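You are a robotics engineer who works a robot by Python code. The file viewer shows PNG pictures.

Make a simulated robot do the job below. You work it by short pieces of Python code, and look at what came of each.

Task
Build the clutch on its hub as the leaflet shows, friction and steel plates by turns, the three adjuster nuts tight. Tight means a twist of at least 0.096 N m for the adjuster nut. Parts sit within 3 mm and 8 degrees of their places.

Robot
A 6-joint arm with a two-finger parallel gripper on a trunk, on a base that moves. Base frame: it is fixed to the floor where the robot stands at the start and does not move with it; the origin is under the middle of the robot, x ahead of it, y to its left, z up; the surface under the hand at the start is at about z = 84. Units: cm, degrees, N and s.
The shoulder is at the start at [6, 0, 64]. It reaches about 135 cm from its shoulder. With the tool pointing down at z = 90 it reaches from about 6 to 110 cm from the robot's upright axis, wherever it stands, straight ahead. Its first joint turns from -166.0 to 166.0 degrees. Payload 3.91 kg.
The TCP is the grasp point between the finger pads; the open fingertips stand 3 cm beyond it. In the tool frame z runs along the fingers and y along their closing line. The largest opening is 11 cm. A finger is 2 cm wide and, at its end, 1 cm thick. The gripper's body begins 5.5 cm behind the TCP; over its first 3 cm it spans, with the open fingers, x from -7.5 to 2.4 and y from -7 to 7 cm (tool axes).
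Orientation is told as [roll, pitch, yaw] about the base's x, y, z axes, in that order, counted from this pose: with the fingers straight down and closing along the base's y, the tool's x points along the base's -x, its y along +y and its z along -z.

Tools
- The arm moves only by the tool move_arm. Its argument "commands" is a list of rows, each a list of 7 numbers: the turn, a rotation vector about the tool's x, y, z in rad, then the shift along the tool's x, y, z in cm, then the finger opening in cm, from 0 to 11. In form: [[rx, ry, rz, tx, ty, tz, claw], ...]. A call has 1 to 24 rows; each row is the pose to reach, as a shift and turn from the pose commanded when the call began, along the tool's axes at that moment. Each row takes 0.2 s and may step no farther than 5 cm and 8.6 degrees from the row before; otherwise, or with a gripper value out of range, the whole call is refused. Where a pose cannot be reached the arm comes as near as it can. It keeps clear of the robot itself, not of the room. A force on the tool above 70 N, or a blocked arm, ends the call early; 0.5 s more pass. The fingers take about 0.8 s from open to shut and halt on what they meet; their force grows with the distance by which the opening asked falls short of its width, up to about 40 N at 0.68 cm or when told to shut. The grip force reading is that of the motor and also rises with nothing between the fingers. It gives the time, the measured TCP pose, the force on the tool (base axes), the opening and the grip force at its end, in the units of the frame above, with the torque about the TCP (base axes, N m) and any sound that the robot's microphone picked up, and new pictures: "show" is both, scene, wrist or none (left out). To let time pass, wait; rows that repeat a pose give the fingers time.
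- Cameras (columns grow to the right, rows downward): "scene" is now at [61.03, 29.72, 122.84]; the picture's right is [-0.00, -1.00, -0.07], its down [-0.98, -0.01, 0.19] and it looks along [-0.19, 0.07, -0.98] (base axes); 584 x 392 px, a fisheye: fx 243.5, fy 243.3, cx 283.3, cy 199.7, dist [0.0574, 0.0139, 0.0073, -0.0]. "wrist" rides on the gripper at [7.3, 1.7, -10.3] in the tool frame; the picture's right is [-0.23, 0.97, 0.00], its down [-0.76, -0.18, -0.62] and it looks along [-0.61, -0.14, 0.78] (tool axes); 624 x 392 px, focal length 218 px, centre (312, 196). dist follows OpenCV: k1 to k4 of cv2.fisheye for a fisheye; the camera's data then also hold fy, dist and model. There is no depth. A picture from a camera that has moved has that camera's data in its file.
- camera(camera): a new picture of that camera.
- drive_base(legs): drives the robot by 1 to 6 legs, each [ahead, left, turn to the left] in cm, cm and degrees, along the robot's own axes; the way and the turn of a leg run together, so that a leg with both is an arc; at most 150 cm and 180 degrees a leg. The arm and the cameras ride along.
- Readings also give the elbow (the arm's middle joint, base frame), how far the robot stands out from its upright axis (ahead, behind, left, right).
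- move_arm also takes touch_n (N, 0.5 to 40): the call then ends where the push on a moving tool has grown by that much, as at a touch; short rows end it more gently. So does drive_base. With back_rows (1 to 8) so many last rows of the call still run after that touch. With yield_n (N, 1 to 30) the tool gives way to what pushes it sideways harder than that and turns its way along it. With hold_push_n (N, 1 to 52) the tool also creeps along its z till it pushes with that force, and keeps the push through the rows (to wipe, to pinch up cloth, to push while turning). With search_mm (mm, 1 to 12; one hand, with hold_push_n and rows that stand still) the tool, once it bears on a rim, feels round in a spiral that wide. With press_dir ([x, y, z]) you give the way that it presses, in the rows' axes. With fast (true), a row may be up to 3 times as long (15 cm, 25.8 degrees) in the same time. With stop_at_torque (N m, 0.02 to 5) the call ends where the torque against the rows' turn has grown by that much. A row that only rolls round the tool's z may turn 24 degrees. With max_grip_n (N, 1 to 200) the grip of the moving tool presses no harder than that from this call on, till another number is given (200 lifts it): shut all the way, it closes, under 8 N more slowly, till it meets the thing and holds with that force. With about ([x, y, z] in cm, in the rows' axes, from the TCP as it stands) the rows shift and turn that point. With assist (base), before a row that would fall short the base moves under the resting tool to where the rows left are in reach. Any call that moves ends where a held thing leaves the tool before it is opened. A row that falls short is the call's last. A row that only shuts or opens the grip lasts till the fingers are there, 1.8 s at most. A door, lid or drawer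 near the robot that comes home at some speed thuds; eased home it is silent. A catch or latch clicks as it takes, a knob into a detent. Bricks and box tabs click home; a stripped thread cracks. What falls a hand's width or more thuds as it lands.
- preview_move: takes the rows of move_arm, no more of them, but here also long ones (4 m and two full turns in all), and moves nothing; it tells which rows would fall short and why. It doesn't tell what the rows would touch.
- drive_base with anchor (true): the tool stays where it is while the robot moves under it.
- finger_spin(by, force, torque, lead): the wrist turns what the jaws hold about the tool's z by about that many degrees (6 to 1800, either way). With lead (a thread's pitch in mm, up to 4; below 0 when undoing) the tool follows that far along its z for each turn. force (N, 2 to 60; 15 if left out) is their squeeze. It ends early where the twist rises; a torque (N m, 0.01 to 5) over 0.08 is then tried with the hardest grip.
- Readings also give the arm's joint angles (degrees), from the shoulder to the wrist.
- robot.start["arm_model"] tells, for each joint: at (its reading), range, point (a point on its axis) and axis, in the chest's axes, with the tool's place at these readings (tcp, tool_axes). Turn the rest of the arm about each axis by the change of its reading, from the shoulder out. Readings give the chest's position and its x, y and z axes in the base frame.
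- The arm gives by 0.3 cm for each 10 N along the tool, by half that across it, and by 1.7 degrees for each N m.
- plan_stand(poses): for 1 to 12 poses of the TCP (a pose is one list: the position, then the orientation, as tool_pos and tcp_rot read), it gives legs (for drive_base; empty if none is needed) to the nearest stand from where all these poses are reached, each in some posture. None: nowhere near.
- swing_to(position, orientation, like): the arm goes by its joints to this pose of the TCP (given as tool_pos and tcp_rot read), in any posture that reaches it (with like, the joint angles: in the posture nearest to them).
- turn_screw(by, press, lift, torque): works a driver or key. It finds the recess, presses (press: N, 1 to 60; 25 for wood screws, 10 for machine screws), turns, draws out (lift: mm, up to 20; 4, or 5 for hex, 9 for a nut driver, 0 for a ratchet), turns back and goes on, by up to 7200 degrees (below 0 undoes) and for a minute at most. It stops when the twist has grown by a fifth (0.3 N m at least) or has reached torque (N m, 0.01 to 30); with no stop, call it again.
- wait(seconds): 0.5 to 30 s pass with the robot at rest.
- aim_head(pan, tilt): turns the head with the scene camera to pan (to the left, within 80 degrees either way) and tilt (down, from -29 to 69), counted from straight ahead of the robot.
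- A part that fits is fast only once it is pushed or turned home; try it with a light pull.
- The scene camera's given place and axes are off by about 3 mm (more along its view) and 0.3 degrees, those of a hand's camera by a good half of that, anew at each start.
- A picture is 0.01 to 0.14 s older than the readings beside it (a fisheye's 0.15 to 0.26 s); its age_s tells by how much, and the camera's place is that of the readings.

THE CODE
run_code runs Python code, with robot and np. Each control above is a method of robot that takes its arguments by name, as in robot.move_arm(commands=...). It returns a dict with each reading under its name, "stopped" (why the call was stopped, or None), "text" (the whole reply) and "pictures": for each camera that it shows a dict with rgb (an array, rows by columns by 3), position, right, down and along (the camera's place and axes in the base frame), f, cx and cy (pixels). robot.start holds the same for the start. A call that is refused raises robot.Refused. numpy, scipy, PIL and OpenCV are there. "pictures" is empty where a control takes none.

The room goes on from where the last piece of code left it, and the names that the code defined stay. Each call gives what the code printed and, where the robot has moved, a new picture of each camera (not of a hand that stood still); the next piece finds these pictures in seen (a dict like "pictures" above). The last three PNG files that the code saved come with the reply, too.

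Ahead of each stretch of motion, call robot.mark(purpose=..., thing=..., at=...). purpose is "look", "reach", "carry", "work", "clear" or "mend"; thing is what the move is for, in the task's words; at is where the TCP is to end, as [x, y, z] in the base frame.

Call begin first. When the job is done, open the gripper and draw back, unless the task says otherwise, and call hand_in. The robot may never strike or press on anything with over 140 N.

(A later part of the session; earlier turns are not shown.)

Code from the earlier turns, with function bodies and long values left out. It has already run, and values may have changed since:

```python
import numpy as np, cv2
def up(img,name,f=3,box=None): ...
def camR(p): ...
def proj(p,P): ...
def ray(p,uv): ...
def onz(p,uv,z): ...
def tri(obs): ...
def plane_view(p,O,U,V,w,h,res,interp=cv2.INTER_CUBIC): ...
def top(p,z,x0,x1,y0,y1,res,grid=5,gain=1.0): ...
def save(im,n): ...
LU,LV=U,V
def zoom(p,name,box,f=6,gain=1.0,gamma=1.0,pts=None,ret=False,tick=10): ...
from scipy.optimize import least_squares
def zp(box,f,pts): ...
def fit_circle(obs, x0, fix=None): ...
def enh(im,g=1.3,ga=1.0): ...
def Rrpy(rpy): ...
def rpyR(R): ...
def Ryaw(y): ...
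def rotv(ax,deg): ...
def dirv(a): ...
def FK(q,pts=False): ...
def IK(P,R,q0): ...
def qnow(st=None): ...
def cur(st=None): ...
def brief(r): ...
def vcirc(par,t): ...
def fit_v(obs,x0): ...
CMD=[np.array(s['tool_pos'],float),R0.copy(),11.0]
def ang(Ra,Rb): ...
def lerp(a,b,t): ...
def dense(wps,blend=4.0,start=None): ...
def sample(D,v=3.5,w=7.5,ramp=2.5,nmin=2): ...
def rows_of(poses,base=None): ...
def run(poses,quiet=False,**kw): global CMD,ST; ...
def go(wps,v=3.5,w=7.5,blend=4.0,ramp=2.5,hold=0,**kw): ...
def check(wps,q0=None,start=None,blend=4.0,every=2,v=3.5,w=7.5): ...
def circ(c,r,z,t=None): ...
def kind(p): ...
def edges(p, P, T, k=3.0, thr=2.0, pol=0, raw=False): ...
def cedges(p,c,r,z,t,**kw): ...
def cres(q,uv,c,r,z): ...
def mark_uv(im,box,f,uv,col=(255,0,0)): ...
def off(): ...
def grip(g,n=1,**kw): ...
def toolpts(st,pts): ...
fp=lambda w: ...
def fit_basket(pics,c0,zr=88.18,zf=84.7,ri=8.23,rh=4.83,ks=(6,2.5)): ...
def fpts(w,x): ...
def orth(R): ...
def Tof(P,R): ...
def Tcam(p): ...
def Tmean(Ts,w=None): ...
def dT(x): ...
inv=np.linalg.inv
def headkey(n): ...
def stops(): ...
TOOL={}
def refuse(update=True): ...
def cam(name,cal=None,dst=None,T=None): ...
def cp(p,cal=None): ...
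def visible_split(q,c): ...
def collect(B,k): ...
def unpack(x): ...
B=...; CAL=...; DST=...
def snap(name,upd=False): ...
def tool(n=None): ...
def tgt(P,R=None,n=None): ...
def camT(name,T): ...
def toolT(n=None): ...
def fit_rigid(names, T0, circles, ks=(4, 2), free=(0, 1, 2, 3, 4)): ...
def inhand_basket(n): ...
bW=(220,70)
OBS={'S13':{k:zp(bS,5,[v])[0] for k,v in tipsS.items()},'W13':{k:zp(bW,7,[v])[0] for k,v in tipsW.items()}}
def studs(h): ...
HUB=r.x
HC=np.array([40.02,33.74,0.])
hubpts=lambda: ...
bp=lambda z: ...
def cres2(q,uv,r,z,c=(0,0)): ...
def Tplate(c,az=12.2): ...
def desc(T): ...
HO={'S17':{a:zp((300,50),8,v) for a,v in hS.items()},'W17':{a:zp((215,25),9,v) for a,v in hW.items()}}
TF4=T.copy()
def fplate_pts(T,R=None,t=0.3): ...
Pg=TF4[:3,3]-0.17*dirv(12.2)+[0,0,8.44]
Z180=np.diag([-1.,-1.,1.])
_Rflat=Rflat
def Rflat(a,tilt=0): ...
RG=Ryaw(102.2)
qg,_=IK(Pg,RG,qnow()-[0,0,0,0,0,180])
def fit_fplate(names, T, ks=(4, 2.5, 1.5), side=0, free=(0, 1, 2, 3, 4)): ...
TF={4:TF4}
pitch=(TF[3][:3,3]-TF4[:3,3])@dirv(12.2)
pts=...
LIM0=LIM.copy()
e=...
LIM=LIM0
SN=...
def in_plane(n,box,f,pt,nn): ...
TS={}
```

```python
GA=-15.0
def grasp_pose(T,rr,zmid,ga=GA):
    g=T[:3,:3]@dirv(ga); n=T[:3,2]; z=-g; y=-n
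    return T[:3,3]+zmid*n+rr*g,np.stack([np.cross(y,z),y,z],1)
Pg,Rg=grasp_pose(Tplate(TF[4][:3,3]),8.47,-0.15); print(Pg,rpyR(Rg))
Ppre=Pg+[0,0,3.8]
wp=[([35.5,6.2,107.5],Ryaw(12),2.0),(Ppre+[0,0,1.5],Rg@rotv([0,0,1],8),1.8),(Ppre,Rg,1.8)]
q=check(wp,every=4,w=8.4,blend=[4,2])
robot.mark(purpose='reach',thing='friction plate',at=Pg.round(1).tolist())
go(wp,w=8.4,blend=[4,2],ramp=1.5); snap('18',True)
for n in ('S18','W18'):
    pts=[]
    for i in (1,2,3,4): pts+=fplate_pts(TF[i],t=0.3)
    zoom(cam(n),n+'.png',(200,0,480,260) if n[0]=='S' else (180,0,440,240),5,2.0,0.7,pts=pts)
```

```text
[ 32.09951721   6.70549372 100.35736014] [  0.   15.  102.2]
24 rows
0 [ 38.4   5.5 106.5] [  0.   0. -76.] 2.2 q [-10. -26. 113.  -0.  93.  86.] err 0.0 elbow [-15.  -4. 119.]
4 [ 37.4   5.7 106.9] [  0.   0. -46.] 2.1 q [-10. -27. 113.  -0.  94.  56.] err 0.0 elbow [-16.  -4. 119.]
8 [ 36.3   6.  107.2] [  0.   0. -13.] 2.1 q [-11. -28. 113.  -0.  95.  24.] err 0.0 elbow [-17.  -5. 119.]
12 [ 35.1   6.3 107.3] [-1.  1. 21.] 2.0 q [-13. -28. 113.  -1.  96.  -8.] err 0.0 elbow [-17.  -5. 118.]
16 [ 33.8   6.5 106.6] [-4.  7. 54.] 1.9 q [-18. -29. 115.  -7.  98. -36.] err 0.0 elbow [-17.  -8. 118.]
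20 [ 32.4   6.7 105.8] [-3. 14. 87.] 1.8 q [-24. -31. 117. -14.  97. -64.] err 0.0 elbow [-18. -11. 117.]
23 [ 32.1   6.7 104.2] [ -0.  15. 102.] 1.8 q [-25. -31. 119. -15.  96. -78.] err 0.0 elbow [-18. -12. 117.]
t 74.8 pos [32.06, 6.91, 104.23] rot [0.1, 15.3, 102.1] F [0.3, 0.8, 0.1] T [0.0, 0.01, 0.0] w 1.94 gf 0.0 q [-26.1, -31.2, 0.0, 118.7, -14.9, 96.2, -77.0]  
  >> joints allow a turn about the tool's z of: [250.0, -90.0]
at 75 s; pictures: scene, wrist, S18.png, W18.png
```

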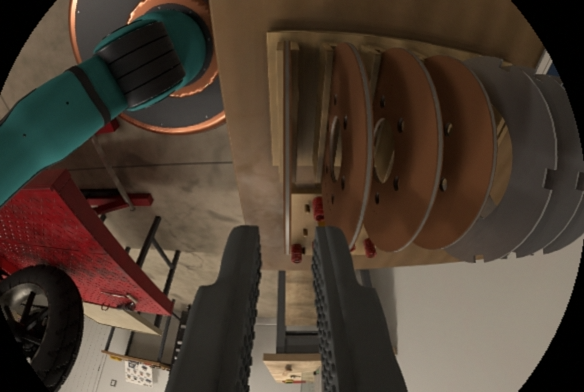

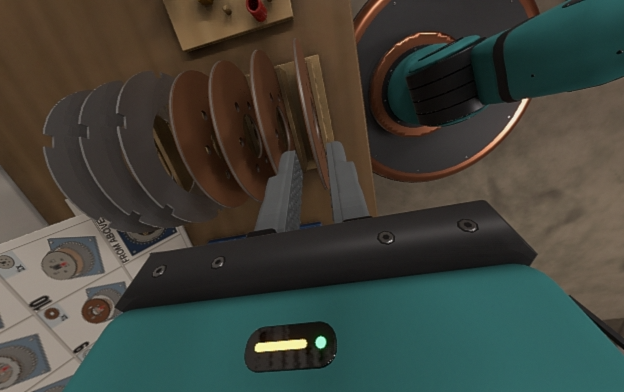

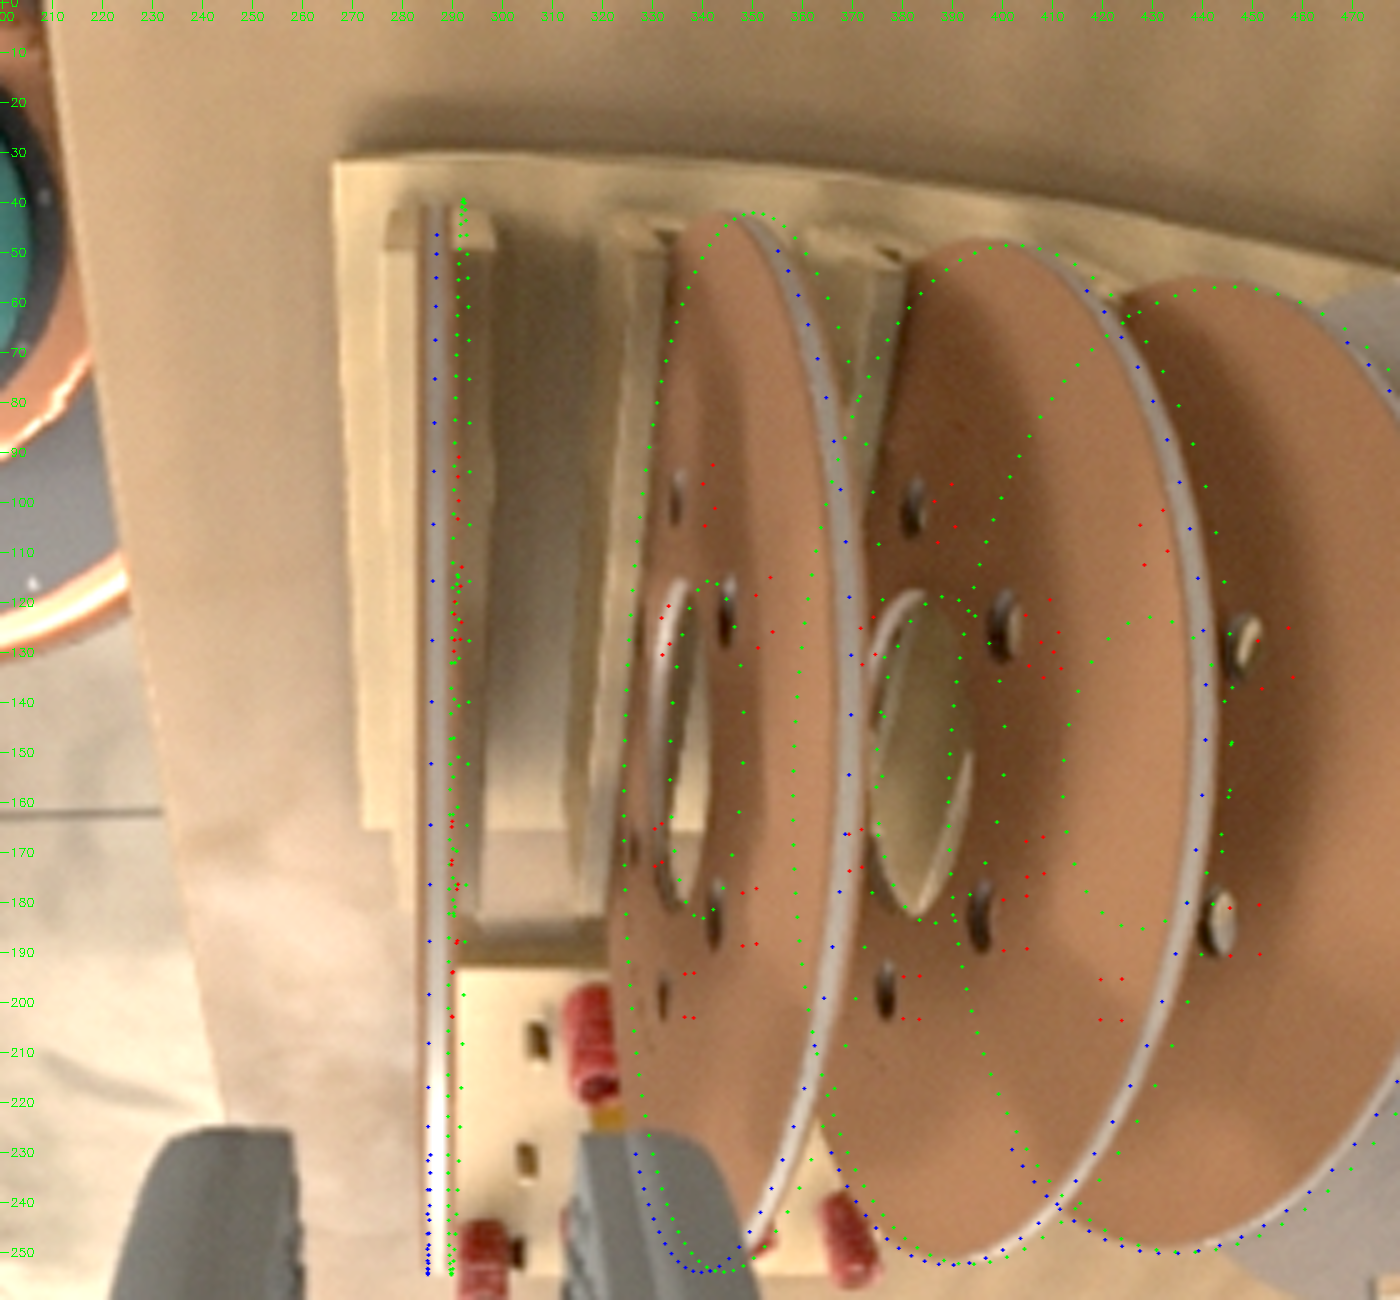

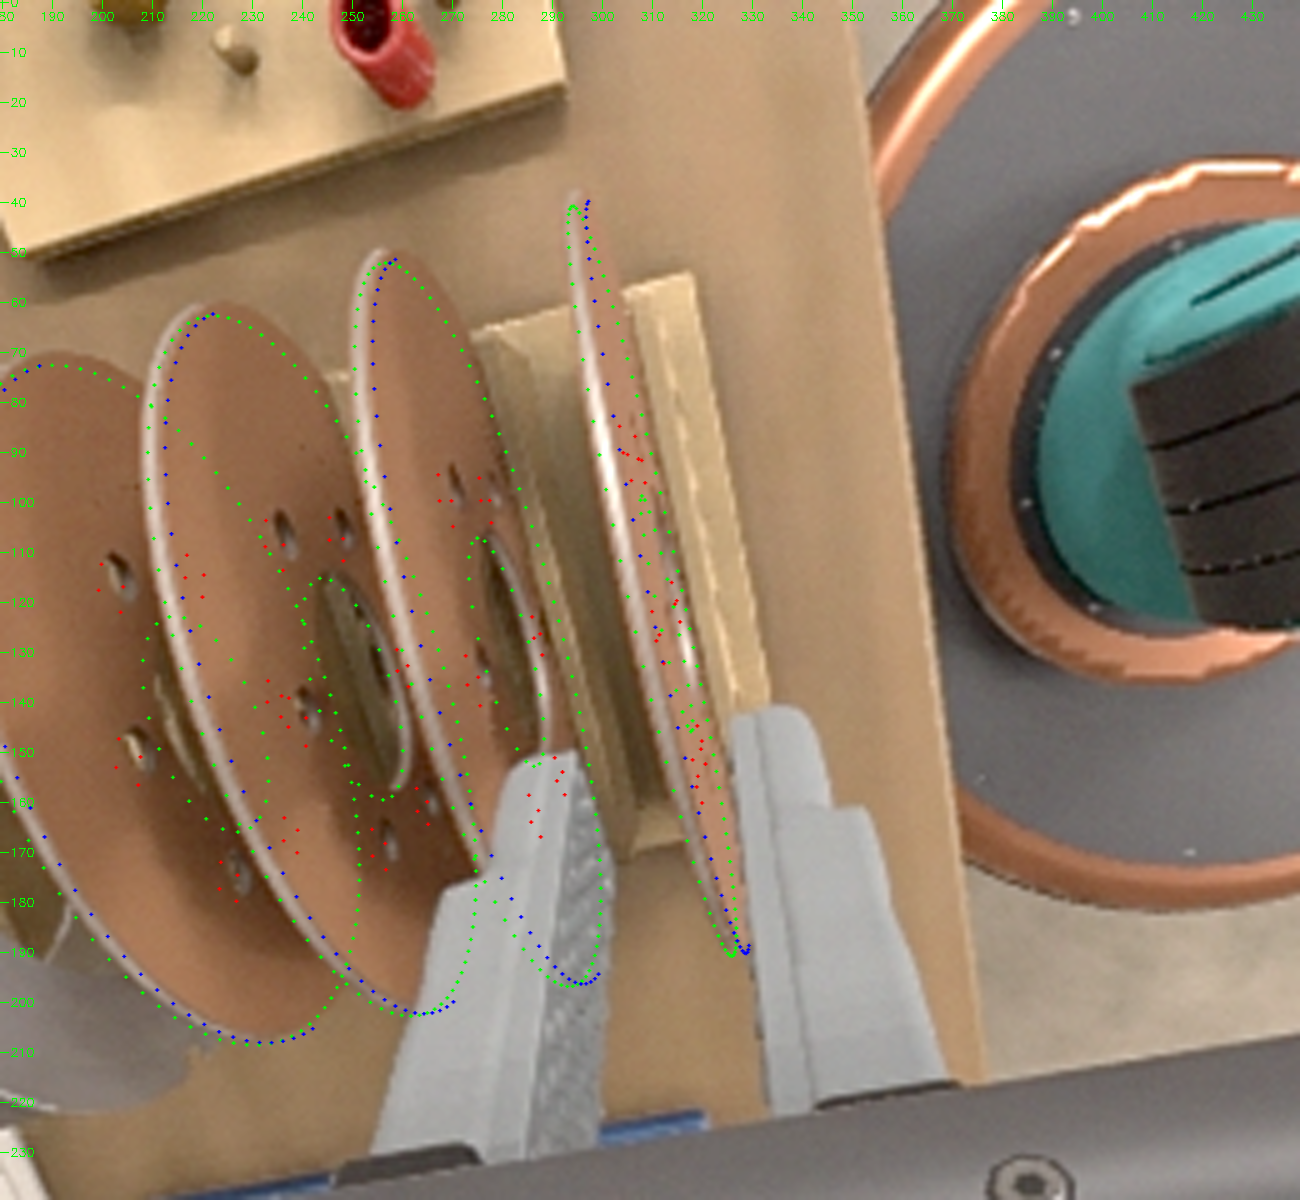

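```python
from scipy.sparse import lil_matrix
PAR={}; PRI={}; OB=[]
def addpar(k,v,sig=None,mean=None):
    PAR[k]=np.array(v,float).ravel().copy()
    if sig is not None: PRI[k]=(np.zeros_like(PAR[k]) if mean is None else np.array(mean,float),np.array(sig,float))
def bcam(name,P):
    n=name[1:]; cal={'S':P['calS'],'W':P['calW'],'H':P['calS']+P['calH']}
    return cam(name,cal,{n:P['d'+n]})
def toT(q,T):
    q=dict(q); M=inv(T)@Tof(q['position'],camR(q).T); q['position']=M[:3,3]; q['right'],q['down'],q['along']=M[:3,:3].T; return q
def addob(name,keys,fn,sig=0.6,tag=''):
    n=name[1:]
    if 'd'+n not in PAR: addpar('d'+n,DST.get(n,np.zeros(6)),[.04]*3+[.05]*3)
    OB.append(dict(name=name,keys=list(keys)+['d'+n]+(['calW'] if name[0]=='W' else ['calS','calH']),fn=fn,sig=sig,tag=tag))
def solve(free=None,nfev=12,c=0.6):
    ks=[k for k in PAR if free is None or k in free]; o=np.cumsum([0]+[len(PAR[k]) for k in ks]); ix={k:slice(o[i],o[i+1]) for i,k in enumerate(ks)}
    obs=[b for b in OB if any(k in ix for k in b['keys'])]
    def rb(b,P):
        r=b['fn'](bcam(b['name'],P),P); return np.sign(r)*np.sqrt(np.log1p((r/c)**2))*c/b['sig']
    P=dict(PAR)
    for it in range(nfev):
        H=np.zeros((o[-1],o[-1])); g=np.zeros(o[-1]); cost=0
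        for b in obs:
            q=bcam(b['name'],P); r0=b['fn'](q,P); w=1/(1+(r0/c)**2)/b['sig']**2; cols=[]; J=[]
            for k in b['keys']:
                if k not in ix: continue
                for j in range(len(P[k])):
                    P2=dict(P); P2[k]=P[k].copy(); P2[k][j]+=2e-3
                    q2=bcam(b['name'],P2) if k.startswith('cal') or k=='d'+b['name'][1:] else q
                    J.append((b['fn'](q2,P2)-r0)/2e-3); cols.append(ix[k].start+j)
            J=np.array(J).T; H[np.ix_(cols,cols)]+=J.T@(J*w[:,None]); g[cols]+=J.T@(w*r0); cost+=np.sum(w*r0**2)
        for k in ks:
            i=np.arange(ix[k].start,ix[k].stop)
            if k in PRI: H[i,i]+=1/PRI[k][1]**2; g[i]+=(P[k]-PRI[k][0])/PRI[k][1]**2
            else: H[i,i]+=1e-3
        dx=-np.linalg.solve(H,g)
        for k in ks: P[k]=P[k]+dx[ix[k]]
        if np.abs(dx).max()<0.003: break
    PAR.update(P); sd=np.sqrt(np.diag(inv(H)))
    CAL.update(S=P['calS'],W=P['calW'],H=P['calS']+P['calH'])
    for k in P:
        if k[0]=='d' and k[1:] in TOOL: DST[k[1:]]=P[k]
    return {k:sd[ix[k]].round(3) for k in ks}
def report(tag=None):
    out={}
    for b in OB:
        if tag is None or b['tag']==tag: out.setdefault((b['tag'],b['name']),[]).append(b['fn'](bcam(b['name'],PAR),PAR))
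    print({k:round(float(np.median(abs(np.concatenate(v)))),2) for k,v in out.items()})
refuse(True)
addpar('calS',CAL['S'],[.2,.2,.3,.25,.25,.25]); addpar('calW',CAL['W'],[.12,.12,.17,.15,.15,.15]); addpar('calH',np.zeros(6),[.05]*6)
addpar('bas',[8.06,88.71,4.75,85.27,83.92]); addpar('bc',B['c'])
for n,i,rk,zk,uv in collect(B,1.5):
    if rk=='ro': continue
    a={'ri':0,'rh':2}[rk]; b_={'zr':1,'zf':3,'zt':4}[zk]
    addob(n,['bas','bc'],lambda q,P,uv=uv[::2],i=i,a=a,b_=b_:cres(q,uv,P['bc'][2*i:2*i+2],P['bas'][a],P['bas'][b_]),tag='basket')
addpar('hub',HUB)
OBS['W14']={k:zp(bW,7,[v])[0] for k,v in {2:(537,511),1:(1143,748),3:(135,938)}.items()}
OBS['W15']={k:zp((210,70),7,[v])[0] for k,v in {2:(580,604),1:(1247,871),3:(135,1070)}.items()}
OBS['S16']={k:zp((170,0),6,[v])[0] for k,v in {5:(702,692),0:(421,843),4:(989,848),1:(431,1168),3:(968,1171),2:(699,1259)}.items()}
OBS['W16']={k:zp((200,0),6,[v])[0] for k,v in {2:(628,467),1:(862,556),3:(462,658),0:(886,764),4:(536,845),5:(731,921)}.items()}
for n,d in OBS.items():
    addob(n,['hub'],lambda q,P,d=d:(proj(q,studs(P['hub'])[list(d)])-np.array(list(d.values()))).ravel(),sig=0.4,tag='hub')
def fT(i,P): return Tplate(TFc[i])@dT(P['f%d'%i])
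TFc={i:TF[i][:3,3].copy() for i in TF}
for i in (2,3,4): addpar('f%d'%i,np.zeros(6),[1,1,1,1,1,1])
addpar('fp',[7.24,2.4,3.6,0.3])
def add_f(n,i,side,k):
    T=fT(i,PAR); q=camT(n,T); z=-PAR['fp'][3]*side; sg=1 if q['position'][2]>0 else -1
    uv=cedges(q,(0,0),PAR['fp'][0],z,np.arange(-100,101,5),k=k,pol=-sg)
    addob(n,['f%d'%i,'fp'],lambda q,P:cres2(toT(q,fT(i,P)),uv,P['fp'][0],-P['fp'][3]*side),tag='fpl')
def add_holes(n,i,side,d):
    addob(n,['f%d'%i,'fp'],lambda q,P:(proj(toT(q,fT(i,P)),circ((0,0),P['fp'][2],-P['fp'][3]*side,list(d)))-np.array(list(d.values()))).ravel(),sig=0.45,tag='holes')
def zd(box,f,d): return {a:zp(box,f,[v])[0] for a,v in d.items()}
for k in (3,1.5):
    OB[:]=[b for b in OB if b['tag'] not in ('fpl','holes')]
    for n in HO: add_holes(n,4,0,{a:uv.mean(0) for a,uv in HO[n].items()}); add_f(n,4,0,k); add_f(n,3,0,k)
    for n in ('S18','W18'): add_f(n,3,1,k); add_f(n,2,1,k)
    add_holes('S18',3,1,zd((200,0),5,{-120:(678,497),-60:(727,612),0:(715,915),60:(663,998)}))
    add_holes('S18',2,1,zd((200,0),5,{-120:(913,508),-60:(1004,627),0:(982,917),60:(887,990)}))
    add_holes('W18',2,1,zd((180,0),5,{120:(344,528),60:(286,534),0:(309,710),-60:(389,838)}))
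    sd=solve(); report()
for k in PAR: print(k,PAR[k].round(2),sd[k] if k[0]!='d' else '')
for i in (2,3,4): TF[i]=fT(i,PAR); print(desc(TF[i]))
```

```text
{('basket', 'S0'): 0.1, ('basket', 'S1'): 0.11, ('basket', 'W1'): 0.13, ('basket', 'S2'): 0.11, ('basket', 'W2'): 0.1, ('basket', 'S4'): 0.11, ('basket', 'W4'): 0.15, ('basket', 'S8'): 0.14, ('basket', 'W8'): 0.16, ('basket', 'S9'): 0.14, ('basket', 'W9'): 0.2, ('hub', 'S13'): 0.29, ('hub', 'W13'): 0.24, ('hub', 'W14'): 0.14, ('hub', 'W15'): 0.24, ('hub', 'S16'): 0.1, ('hub', 'W16'): 0.06, ('holes', 'S17'): 0.2, ('fpl', 'S17'): 0.27, ('holes', 'W17'): 0.17, ('fpl', 'W17'): 0.31, ('fpl', 'S18'): 0.34, ('fpl', 'W18'): 0.51, ('holes', 'S18'): 0.55, ('holes', 'W18'): 0.06}
{('basket', 'S0'): 0.1, ('basket', 'S1'): 0.11, ('basket', 'W1'): 0.13, ('basket', 'S2'): 0.11, ('basket', 'W2'): 0.09, ('basket', 'S4'): 0.11, ('basket', 'W4'): 0.15, ('basket', 'S8'): 0.14, ('basket', 'W8'): 0.16, ('basket', 'S9'): 0.15, ('basket', 'W9'): 0.21, ('hub', 'S13'): 0.3, ('hub', 'W13'): 0.24, ('hub', 'W14'): 0.14, ('hub', 'W15'): 0.24, ('hub', 'S16'): 0.1, ('hub', 'W16'): 0.06, ('holes', 'S17'): 0.15, ('fpl', 'S17'): 0.21, ('holes', 'W17'): 0.2, ('fpl', 'W17'): 0.25, ('fpl', 'S18'): 0.28, ('fpl', 'W18'): 0.41, ('holes', 'S18'): 0.5, ('holes', 'W18'): 0.09}
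calS [-0.03  0.14 -0.18 -0.21  0.31 -0.1 ] [0.072 0.051 0.094 0.05  0.051 0.093]
calW [-0.09  0.04 -0.02 -0.13 -0.19  0.13] [0.06  0.063 0.088 0.058 0.072 0.091]
calH [ 0.02 -0.03 -0.01  0.05  0.01  0.01] [0.018 0.031 0.023 0.046 0.044 0.046]
bas [ 8.06 88.77  4.75 85.33 83.97] [0.018 0.104 0.011 0.106 0.108]
bc [74.61  0.16 72.05 -0.3  72.08 -0.22] [0.071 0.051 0.08  0.059 0.056 0.057]
d0 [ 0.   -0.01 -0.01  0.02 -0.01  0.01] 
d1 [-0.    0.   -0.01  0.01 -0.02  0.  ] 
d2 [ 0.02  0.   -0.01  0.01  0.   -0.  ] 
d4 [-0.   -0.   -0.01  0.01  0.01  0.  ] 
d8 [ 0.03 -0.   -0.   -0.01  0.02  0.  ] 
d9 [-0.03  0.    0.04 -0.02 -0.01 -0.  ] 
hub [40.06 33.7  12.19  3.6  93.27 94.19] [0.055 0.054 0.14  0.011 0.106 0.103]
d13 [-0.01  0.02 -0.01 -0.   -0.    0.  ] 
d14 [-0.02 -0.04 -0.02 -0.    0.    0.  ] 
d15 [ 0.02  0.01  0.01 -0.   -0.   -0.  ] 
d16 [ 0.01 -0.    0.01 -0.    0.   -0.  ] 
f2 [-0.23  0.11  0.03  0.07 -0.85 -0.53] [0.116 0.039 0.079 0.165 0.192 0.37 ]
f3 [-0.07  0.06 -0.03  0.13 -0.22 -0.89] [0.116 0.035 0.074 0.126 0.121 0.41 ]
f4 [-0.03  0.05 -0.05  0.06 -0.33 -0.14] [0.118 0.037 0.073 0.158 0.169 0.306]
fp [7.29 2.4  3.62 0.28] [1.9000e-02 3.1623e+01 1.4000e-02 1.3400e-01]
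d17 [-0.01 -0.    0.02  0.01 -0.   -0.04] 
d18 [-0.   -0.   -0.02  0.01 -0.    0.04] 
c [39.62  5.99 91.93] az 12.26 lean -0.85 roll 0.53
c [36.11  5.28 92.09] az 12.33 lean -0.22 roll 0.89
c [32.67  4.53 92.15] az 12.26 lean -0.33 roll 0.14
at 75 s; pictures: none, as the robot has not moved
```

```python
HUB=PAR['hub'].copy(); HC=np.array([HUB[0],HUB[1],0])
Pg,Rg=grasp_pose(Tplate(TF[4][:3,3]),8.47,-0.14)
P,R=tgt(Pg,Rg); go([(P,R,1.4)],v=1.6,ramp=1.5,quiet=True); grip(0,2); snap('19')
M0=inv(toolT('19'))@TF[4]; print(M0.round(3))
for n in ('S19','W19'):
    zoom(cam(n),n+'.png',(240,20,400,340) if n[0]=='S' else (250,0,380,230),5,2.0,0.7,pts=fplate_pts(TF[4],7.29,t=0.28)[:2])
```

```text
t 76.8 pos [32.11, 6.62, 100.3] rot [0.1, 14.7, 102.5] F [0.8, 0.4, -0.7] T [0.0, -0.09, 0.0] w 0.32 gf 40.2 q [-25.3, -31.7, 0.0, 123.1, -14.4, 92.0, -77.4]  
  >> mean force: [0.31, -0.43, 0.13]
  >> joints allow a turn about the tool's z of: [250.0, -90.0]
[[ 2.510e-01  9.680e-01  4.000e-03  1.180e-01]
 [-3.000e-03  5.000e-03 -1.000e+00 -9.800e-02]
 [-9.680e-01  2.510e-01  5.000e-03  8.433e+00]
 [ 0.000e+00  0.000e+00  0.000e+00  1.000e+00]]
at 77 s; pictures: scene, wrist, S19.png, W19.png
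```

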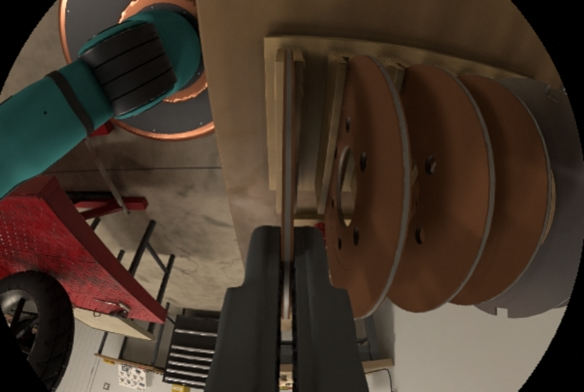

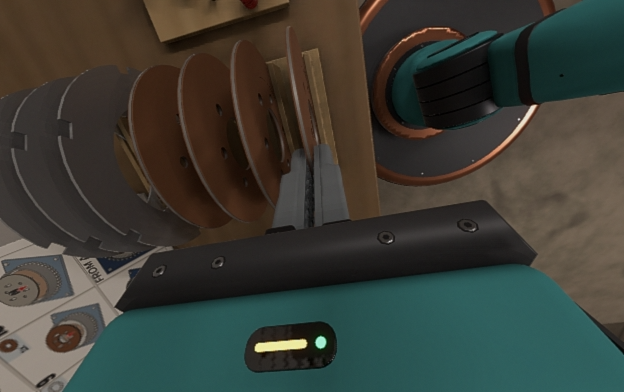

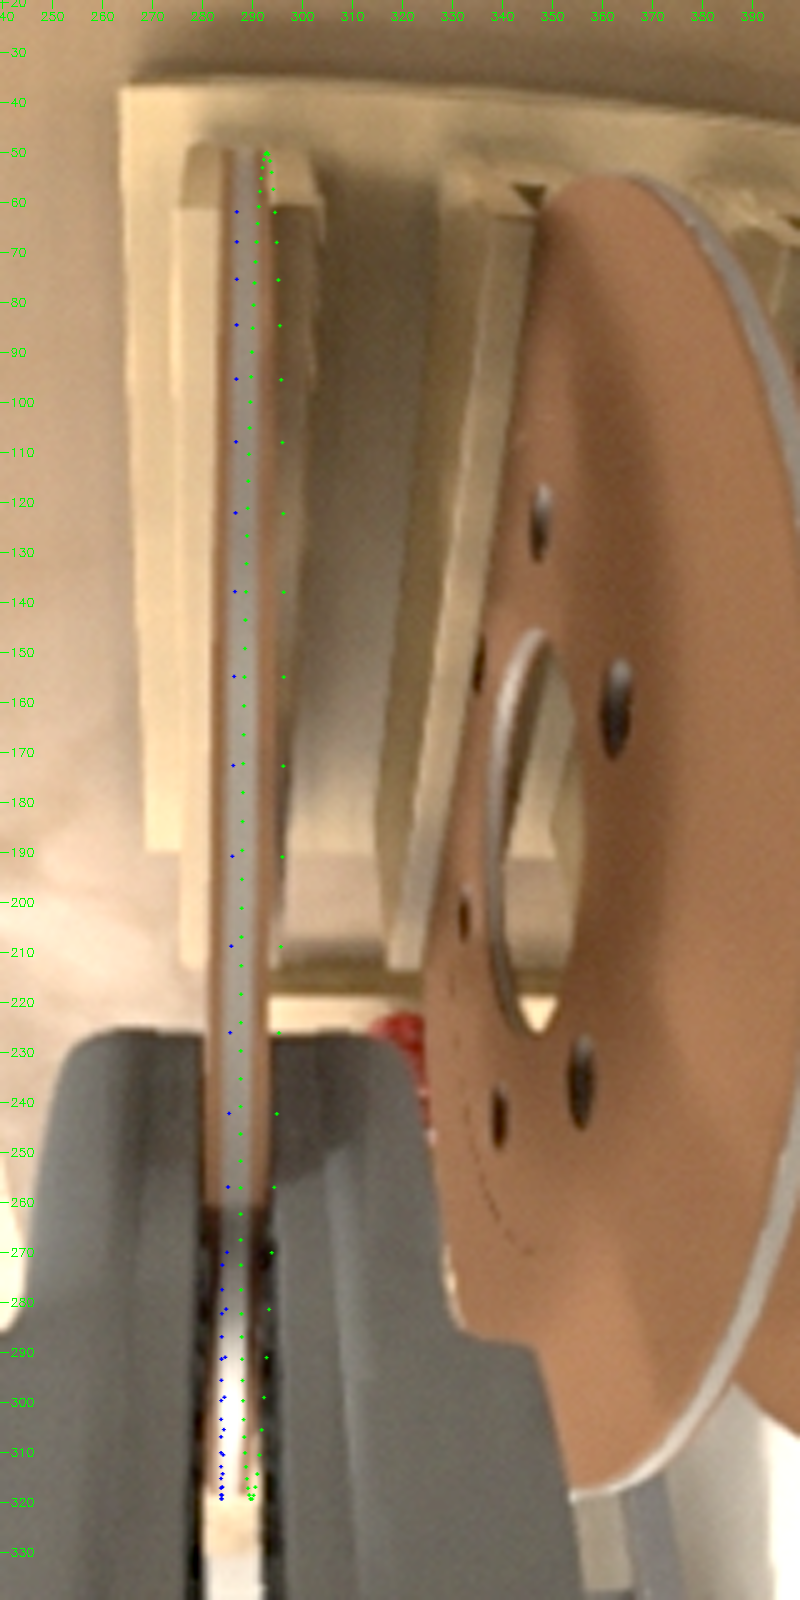

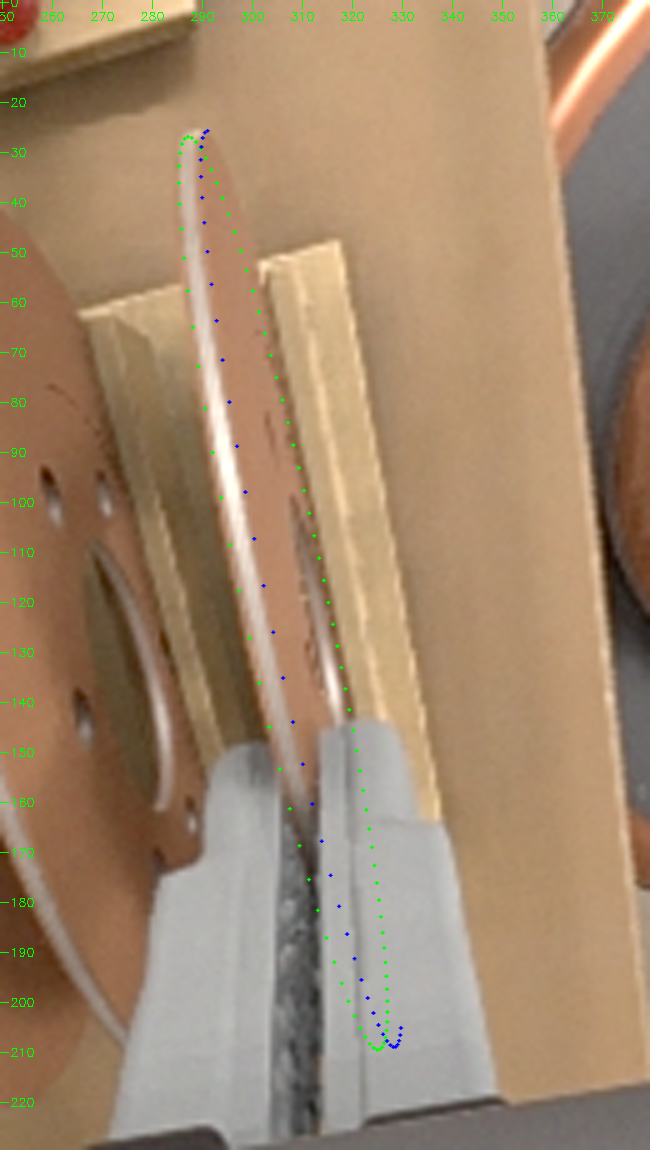

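```python
q=toT(cam('S19'),toolT('19'))
for pt in [(100,1028),(375,1035),(60,1080),(408,1080),(15,1320),(465,1328),(535,1347),(578,1590)]:
    d=ray(q,zp((240,20),5,[pt])[0]); o=q['position']; print((o+d*(-1-o[0])/d[0]).round(2),end=' ')
print()
def boxpts(x,y,z,st=0.8):
    g=[np.linspace(a,b,max(2,int(np.ceil((b-a)/st))+1)) for a,b in (x,y,z)]; P=np.stack(np.meshgrid(*g,indexing='ij'),-1).reshape(-1,3)
    m=np.zeros(len(P),bool)
    for k,(a,b) in enumerate((x,y,z)): m|=(P[:,k]==a)|(P[:,k]==b)
    return P[m]
def handpts(w):
    L=[]
    for sg in (1,-1):
        L+=[boxpts((-1,1),sorted((sg*w/2,sg*(w/2+1.1))),(0.4,3),0.5),boxpts((-1,1),sorted((sg*w/2,sg*(w/2+1.65))),(-2,0.4),0.5),boxpts((-1,1),sorted((sg*w/2,sg*(w/2+2.1))),(-5.5,-2))]
    L+=[boxpts((-3,3),(-6.2,6.2),(-22,-5.5),1.5),boxpts((-2.8,2.8),(-3,3),(-10,0),1.5)@rotv([0,1,0],29.8).T+[-6.24,0.15,-3.93],boxpts((3,9.5),(-1,4.5),(-14,-9),1.5)]
    return np.vstack(L)
def discpts(R,M): 
    P=np.vstack([circ((0,0),r,-0.15,np.arange(0,360,6)) for r in (R,R*0.7)]); return P@M[:3,:3].T+M[:3,3]
RACK={'f%d'%i:(TF[i][:3,3]-0.15*dirv(12.2),7.3) for i in TF}; RACK.update({'s%d'%i:(np.r_[TS[i][:2,3],92.8],7.92) for i in TS})
def d_cyl(P,c,r0,r1,z0,z1):
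    r=np.hypot(P[:,0]-c[0],P[:,1]-c[1]); a=np.maximum(r0-r,r-r1); b=np.maximum(z0-P[:,2],P[:,2]-z1)
    return np.where((a<0)&(b<0),np.maximum(a,b),np.hypot(np.maximum(a,0),np.maximum(b,0)))
def d_box(Q,lo,hi):
    d=np.maximum(np.array(lo)-Q,Q-np.array(hi)); return np.where((d<0).all(1),d.max(1),np.linalg.norm(np.maximum(d,0),axis=1))
LN=np.cross(LU,LV); LN*=np.sign(LN[2]); L0=np.array([51.4,56.6,84.0])
def clear(P):
    out={'table':(P[:,2]-84).min(),'basket':d_cyl(P,HC,8.06,8.6,84,90.4).min(),'studs':d_cyl(P,HC,3.2,4.0,84,94.25).min()}
    Q=np.stack([P@dirv(12.2),P@dirv(102.2),P[:,2]],1)
    out['slots']=d_box(Q,(31,-9,84),(56,4.2,89.2)).min()
    d=[9e9]
    for k,(c,R) in RACK.items():
        a=np.abs(Q[:,0]-c@dirv(12.2))-0.17; b=np.hypot(Q[:,1]-c@dirv(102.2),Q[:,2]-c[2])-R
        d.append(np.hypot(np.maximum(a,0),np.maximum(b,0)).min())
    out['rack']=min(d)
    Q=np.stack([(P-L0)@LU,-(P-L0)@LV,(P-L0)@LN],1); out['leaf']=d_box(Q,(-0.5,0,-3),(43.5,31,0.3)).min()
    return out
def sweep(poses,held=None,skip=0,every=1):
    for i,(P,R,g) in enumerate(poses):
        if i<skip or (i%every and i<len(poses)-1): continue
        s_='%2d %s '%(i,P.round(1))
        c=clear(handpts(g)@R.T+P); k=min(c,key=c.get); s_+='hand %s %.1f'%(k,c[k])
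        if held is not None:
            c=clear(held@R.T+P); s_+=' | held '+' '.join('%s %.1f'%(k,v) for k,v in c.items() if v<6)
        print(s_)
def place_pose(M,ztop,a=192.2,tilt=0,ta=177.2,dxy=(0,0)):
    Rp=rotv(dirv(ta+90),-tilt)@rotv([0,0,1],a); T=Tof(np.r_[HC[:2]+dxy,ztop],Rp)@inv(M); return T[:3,3],T[:3,:3]
del RACK['f4']
Mn=inv(Tof(Pg,Rg))@Tplate(TF[4][:3,3]); M1=M0.copy(); M1[:3,:3]=Mn[:3,:3]; M1[1,3]=-0.16
Ph,Rh=place_pose(M1,96.2); print(Ph,rpyR(Rh))
def carry_wp(Ph,Rh,up=8,side=13):
    a=CMD[0]+[0,0,up]; b=a+side*dirv(102.2)+[0,0,4]
    mid=lerp((b,CMD[1],0),(Ph,Rh,0),0.2)[1]
    return [(a,None),(b,mid),(Ph+[0,0,4]+1.0*dirv(177.2),Rh),(Ph,Rh)]
wp=carry_wp(Ph,Rh); p=sample(dense(wp,[3,6,3]),4,8); sweep(p,discpts(7.3,M1)); q=check(wp,every=5,v=4,w=8,blend=[3,6,3])
```

```text
[-1.    1.08  2.97] [-1.   -0.91  2.91] [-1.    1.3   2.35] [-1.   -1.09  2.39] [-1.    1.3   0.21] [-1.   -1.16  0.18] [-1.   -1.53  0.03] [-1.   -1.48 -1.45] 
[31.6413145 34.2337928 96.04     ] [-9.00000000e+01  1.27222187e-14  8.72000000e+01]
 0 [ 32.1   6.4 101. ] hand rack 2.3 | held table 1.6 slots -1.8 rack 3.3
 1 [ 32.1   6.4 103.4] hand rack 2.5 | held table 4.0 slots -1.2 rack 3.3
 2 [ 32.    6.8 107.3] hand rack 5.5 | held slots 2.7 rack 3.2
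 3 [ 31.3  10.  109.4] hand rack 8.2 | held slots 4.8 rack 1.9
 4 [ 30.5  13.7 110.5] hand rack 10.7 | held rack 0.5
 5 [ 29.9  17.5 111.1] hand rack 13.0 | held rack 1.4
 6 [ 29.6  20.2 110.6] hand rack 14.1 | held rack 3.6
 7 [ 29.6  22.3 109.5] hand rack 14.7 | held studs 5.7 rack 5.0
 8 [ 29.8  24.1 108.2] hand studs 14.1 | held studs 4.0
 9 [ 29.9  25.7 106.9] hand studs 12.2 | held studs 3.2
10 [ 30.1  27.4 105.5] hand studs 10.4 | held studs 3.2
11 [ 30.2  29.1 104.2] hand studs 8.8 | held studs 3.7
12 [ 30.3  30.8 102.8] hand studs 7.5 | held studs 4.3
13 [ 30.5  32.5 101.5] hand studs 6.3 | held studs 5.2
14 [30.9 34.1 99.1] hand studs 4.3 | held studs 4.7
15 [31.4 34.2 96.8] hand studs 2.2 | held studs 2.7
16 [31.6 34.2 96. ] hand studs 1.6 | held basket 5.7 studs 2.1
17 rows
0 [ 32.1   6.4 101. ] [ -0.  15. 102.] 0.0 q [-25. -32. 123. -14.  92. -78.] err 0.0 elbow [-19. -11. 117.]
5 [ 29.9  17.5 111.1] [-18.  14.  98.] 0.0 q [-52. -31. 112. -23.  94. -51.] err 0.0 elbow [-10. -21. 117.]
10 [ 30.1  27.4 105.5] [-58.   8.  90.] 0.0 q [-77. -29. 126. -59.  80.  -7.] err 0.0 elbow [  1. -25. 118.]
15 [31.4 34.2 96.8] [-90.   0.  87.] 0.0 q [-82. -17. 139. -93.  86.  32.] err 0.0 elbow [  4. -13. 122.]
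16 [31.6 34.2 96. ] [-90.   0.  87.] 0.0 q [-82. -17. 140. -93.  86.  33.] err 0.0 elbow [  4. -13. 122.]
at 77 s; pictures: none, as the robot has not moved
```

```python
def carry_wp(Ph,Rh,up=7,side=9,up2=8,fr=0.1,back=0):
    a=CMD[0]+[0,0,up]; b=a+side*dirv(102.2)+[0,0,up2]-back*dirv(12.2)
    mid=lerp((b,CMD[1],0),(Ph,Rh,0),fr)[1]
    return [(a,None),(b,mid),(Ph+[0,0,4]+1.0*dirv(177.2),Rh),(Ph,Rh)]
wp=carry_wp(Ph,Rh); p=sample(dense(wp,[2.5,5,3]),3.6,7.5); sweep(p,discpts(7.3,M1))
ok=min(min(v for k,v in clear(discpts(7.3,M1)@R.T+P).items()) for P,R,g in p[3:])
print(ok)
if ok>1.8:
    robot.mark(purpose='carry',thing='friction plate',at=(Ph-[0,0,3.9]).round(1).tolist())
    run(p+[p[-1]]); snap('20')
```

```text
0 [ 32.1   6.4 100.9] hand rack 2.2 | held table 1.5 slots -1.8 rack 3.3
 1 [ 32.1   6.4 103. ] hand rack 2.4 | held table 3.6 slots -1.6 rack 3.3
 2 [ 32.    6.6 106.5] hand rack 4.8 | held slots 1.9 rack 3.3
 3 [ 31.6   8.7 109.3] hand rack 7.8 | held slots 4.7 rack 2.7
 4 [ 31.   11.2 111.7] hand rack 10.7 | held rack 2.0
 5 [ 30.5  14.2 113.5] hand rack 13.4 | held rack 1.2
 6 [ 30.3  16.8 113.4] hand rack 14.4 | held rack 2.7
 7 [ 30.3  18.8 112.4] hand rack 14.4 | held rack 3.6
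 8 [ 30.3  20.5 111. ] hand rack 14.4 | held rack 4.4
 9 [ 30.4  22.2 109.6] hand rack 14.6 | held studs 5.8 rack 5.1
10 [ 30.4  24.  108.2] hand studs 13.8 | held studs 4.6 rack 6.0
11 [ 30.4  25.7 106.9] hand studs 12.0 | held studs 4.0
12 [ 30.5  27.4 105.5] hand studs 10.2 | held studs 4.0
13 [ 30.5  29.2 104.1] hand studs 8.7 | held studs 4.3
14 [ 30.6  30.9 102.7] hand studs 7.3 | held studs 4.8
15 [ 30.6  32.6 101.3] hand studs 6.1 | held studs 5.5
16 [31.  34.2 98.8] hand studs 4.0 | held studs 4.5
17 [31.5 34.2 96.7] hand studs 2.1 | held studs 2.7
18 [31.6 34.2 96. ] hand studs 1.6 | held basket 5.7 studs 2.1
1.17929693745562
at 77 s; pictures: none, as the robot has not moved
```

```python
def minclear(p,held,skip=3): 
    L=[(min(c.values()),min(c,key=c.get),i) for i,(P,R,g) in enumerate(p) if i>=skip for c in [clear(held@R.T+P)]]; return min(L)
wp=carry_wp(Ph,Rh,side=10,up2=8.5,fr=0.03); p=sample(dense(wp,[2.5,5,3]),3.6,7.5)
ok=minclear(p,discpts(7.3,M1)); print(ok,len(p))
if ok[0]>1.8:
    robot.mark(purpose='carry',thing='friction plate',at=(Ph-[0,0,3.9]).round(1).tolist())
    run(p+[p[-1]]); snap('20')
```

```text
(np.float64(2.11473402582926), 'studs', 19) 20
t 81.3 pos [31.63, 34.44, 95.78] rot [-89.6, 0.3, 87.0] F [0.7, -0.2, -1.6] T [0.0, 0.11, 0.01] w 0.32 gf 39.7 q [-82.0, -16.6, 0.0, 139.8, -92.5, 85.6, 33.1]  
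  >> joints allow a turn about the tool's z of: [130.0, -200.0]
at 81 s; pictures: scene, wrist
```

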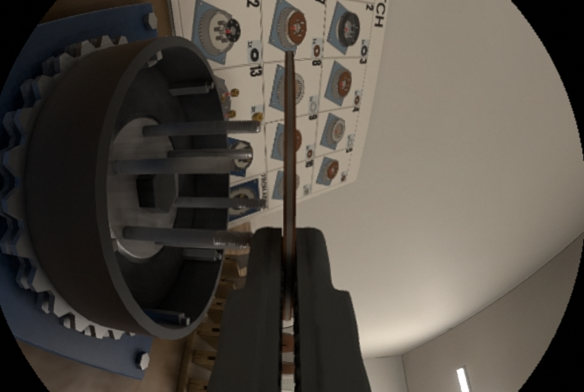

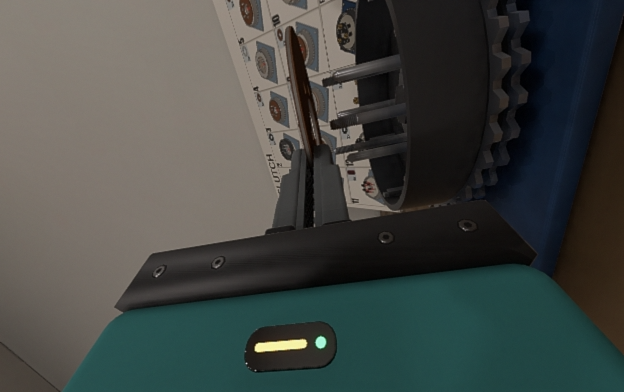

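```python
def W_(T,P): return np.asarray(P,float)@T[:3,:3].T+T[:3,3]
def studpts(h=None):
    h=HUB if h is None else h; S=studs(h); L=[S]
    return [(S,(255,0,0)),(np.vstack([S*[1,1,0]+[0,0,z] for z in (92,91,90)]),(255,255,0))]
def rimpts(): return [(circ(BCEN,8.06,90.38,np.arange(0,360,4)),(0,255,255)),(circ(BCEN,8.56,90.38,np.arange(0,360,4)),(0,255,255))]
BCEN=np.array([40.08,33.74])
def heldpts(n,M,R=7.29,t=0.32,holes=True):
    T=toolT(n)@M; L=[(W_(T,circ((0,0),R,0,np.arange(0,360,5))),(0,255,0)),(W_(T,circ((0,0),R,-t,np.arange(0,360,5))),(0,120,255))]
    if holes: L.append((W_(T,circ((0,0),3.6,-t,np.arange(0,360,60))),(255,0,255)))
    return L
zoom(cam('S20'),'a.png',(100,30,340,340),5,2.5,0.7,pts=studpts()+rimpts()+heldpts('20',M1)); zoom(cam('W20'),'b.png',(270,10,430,220),7,2.5,0.7,pts=studpts()+rimpts()+heldpts('20',M1))
T=toolT('20')@M1; print(T[:3,3],np.degrees(T[:2,2]),np.degrees(np.arctan2(T[1,0],T[0,0])),HC)
```

```text
[40.00733129 33.89909127 95.90195932] [0.41186606 0.29149114] -168.02548574336143 [40.05801334 33.70392806  0.        ]
at 81 s; pictures: a.png, b.png
```

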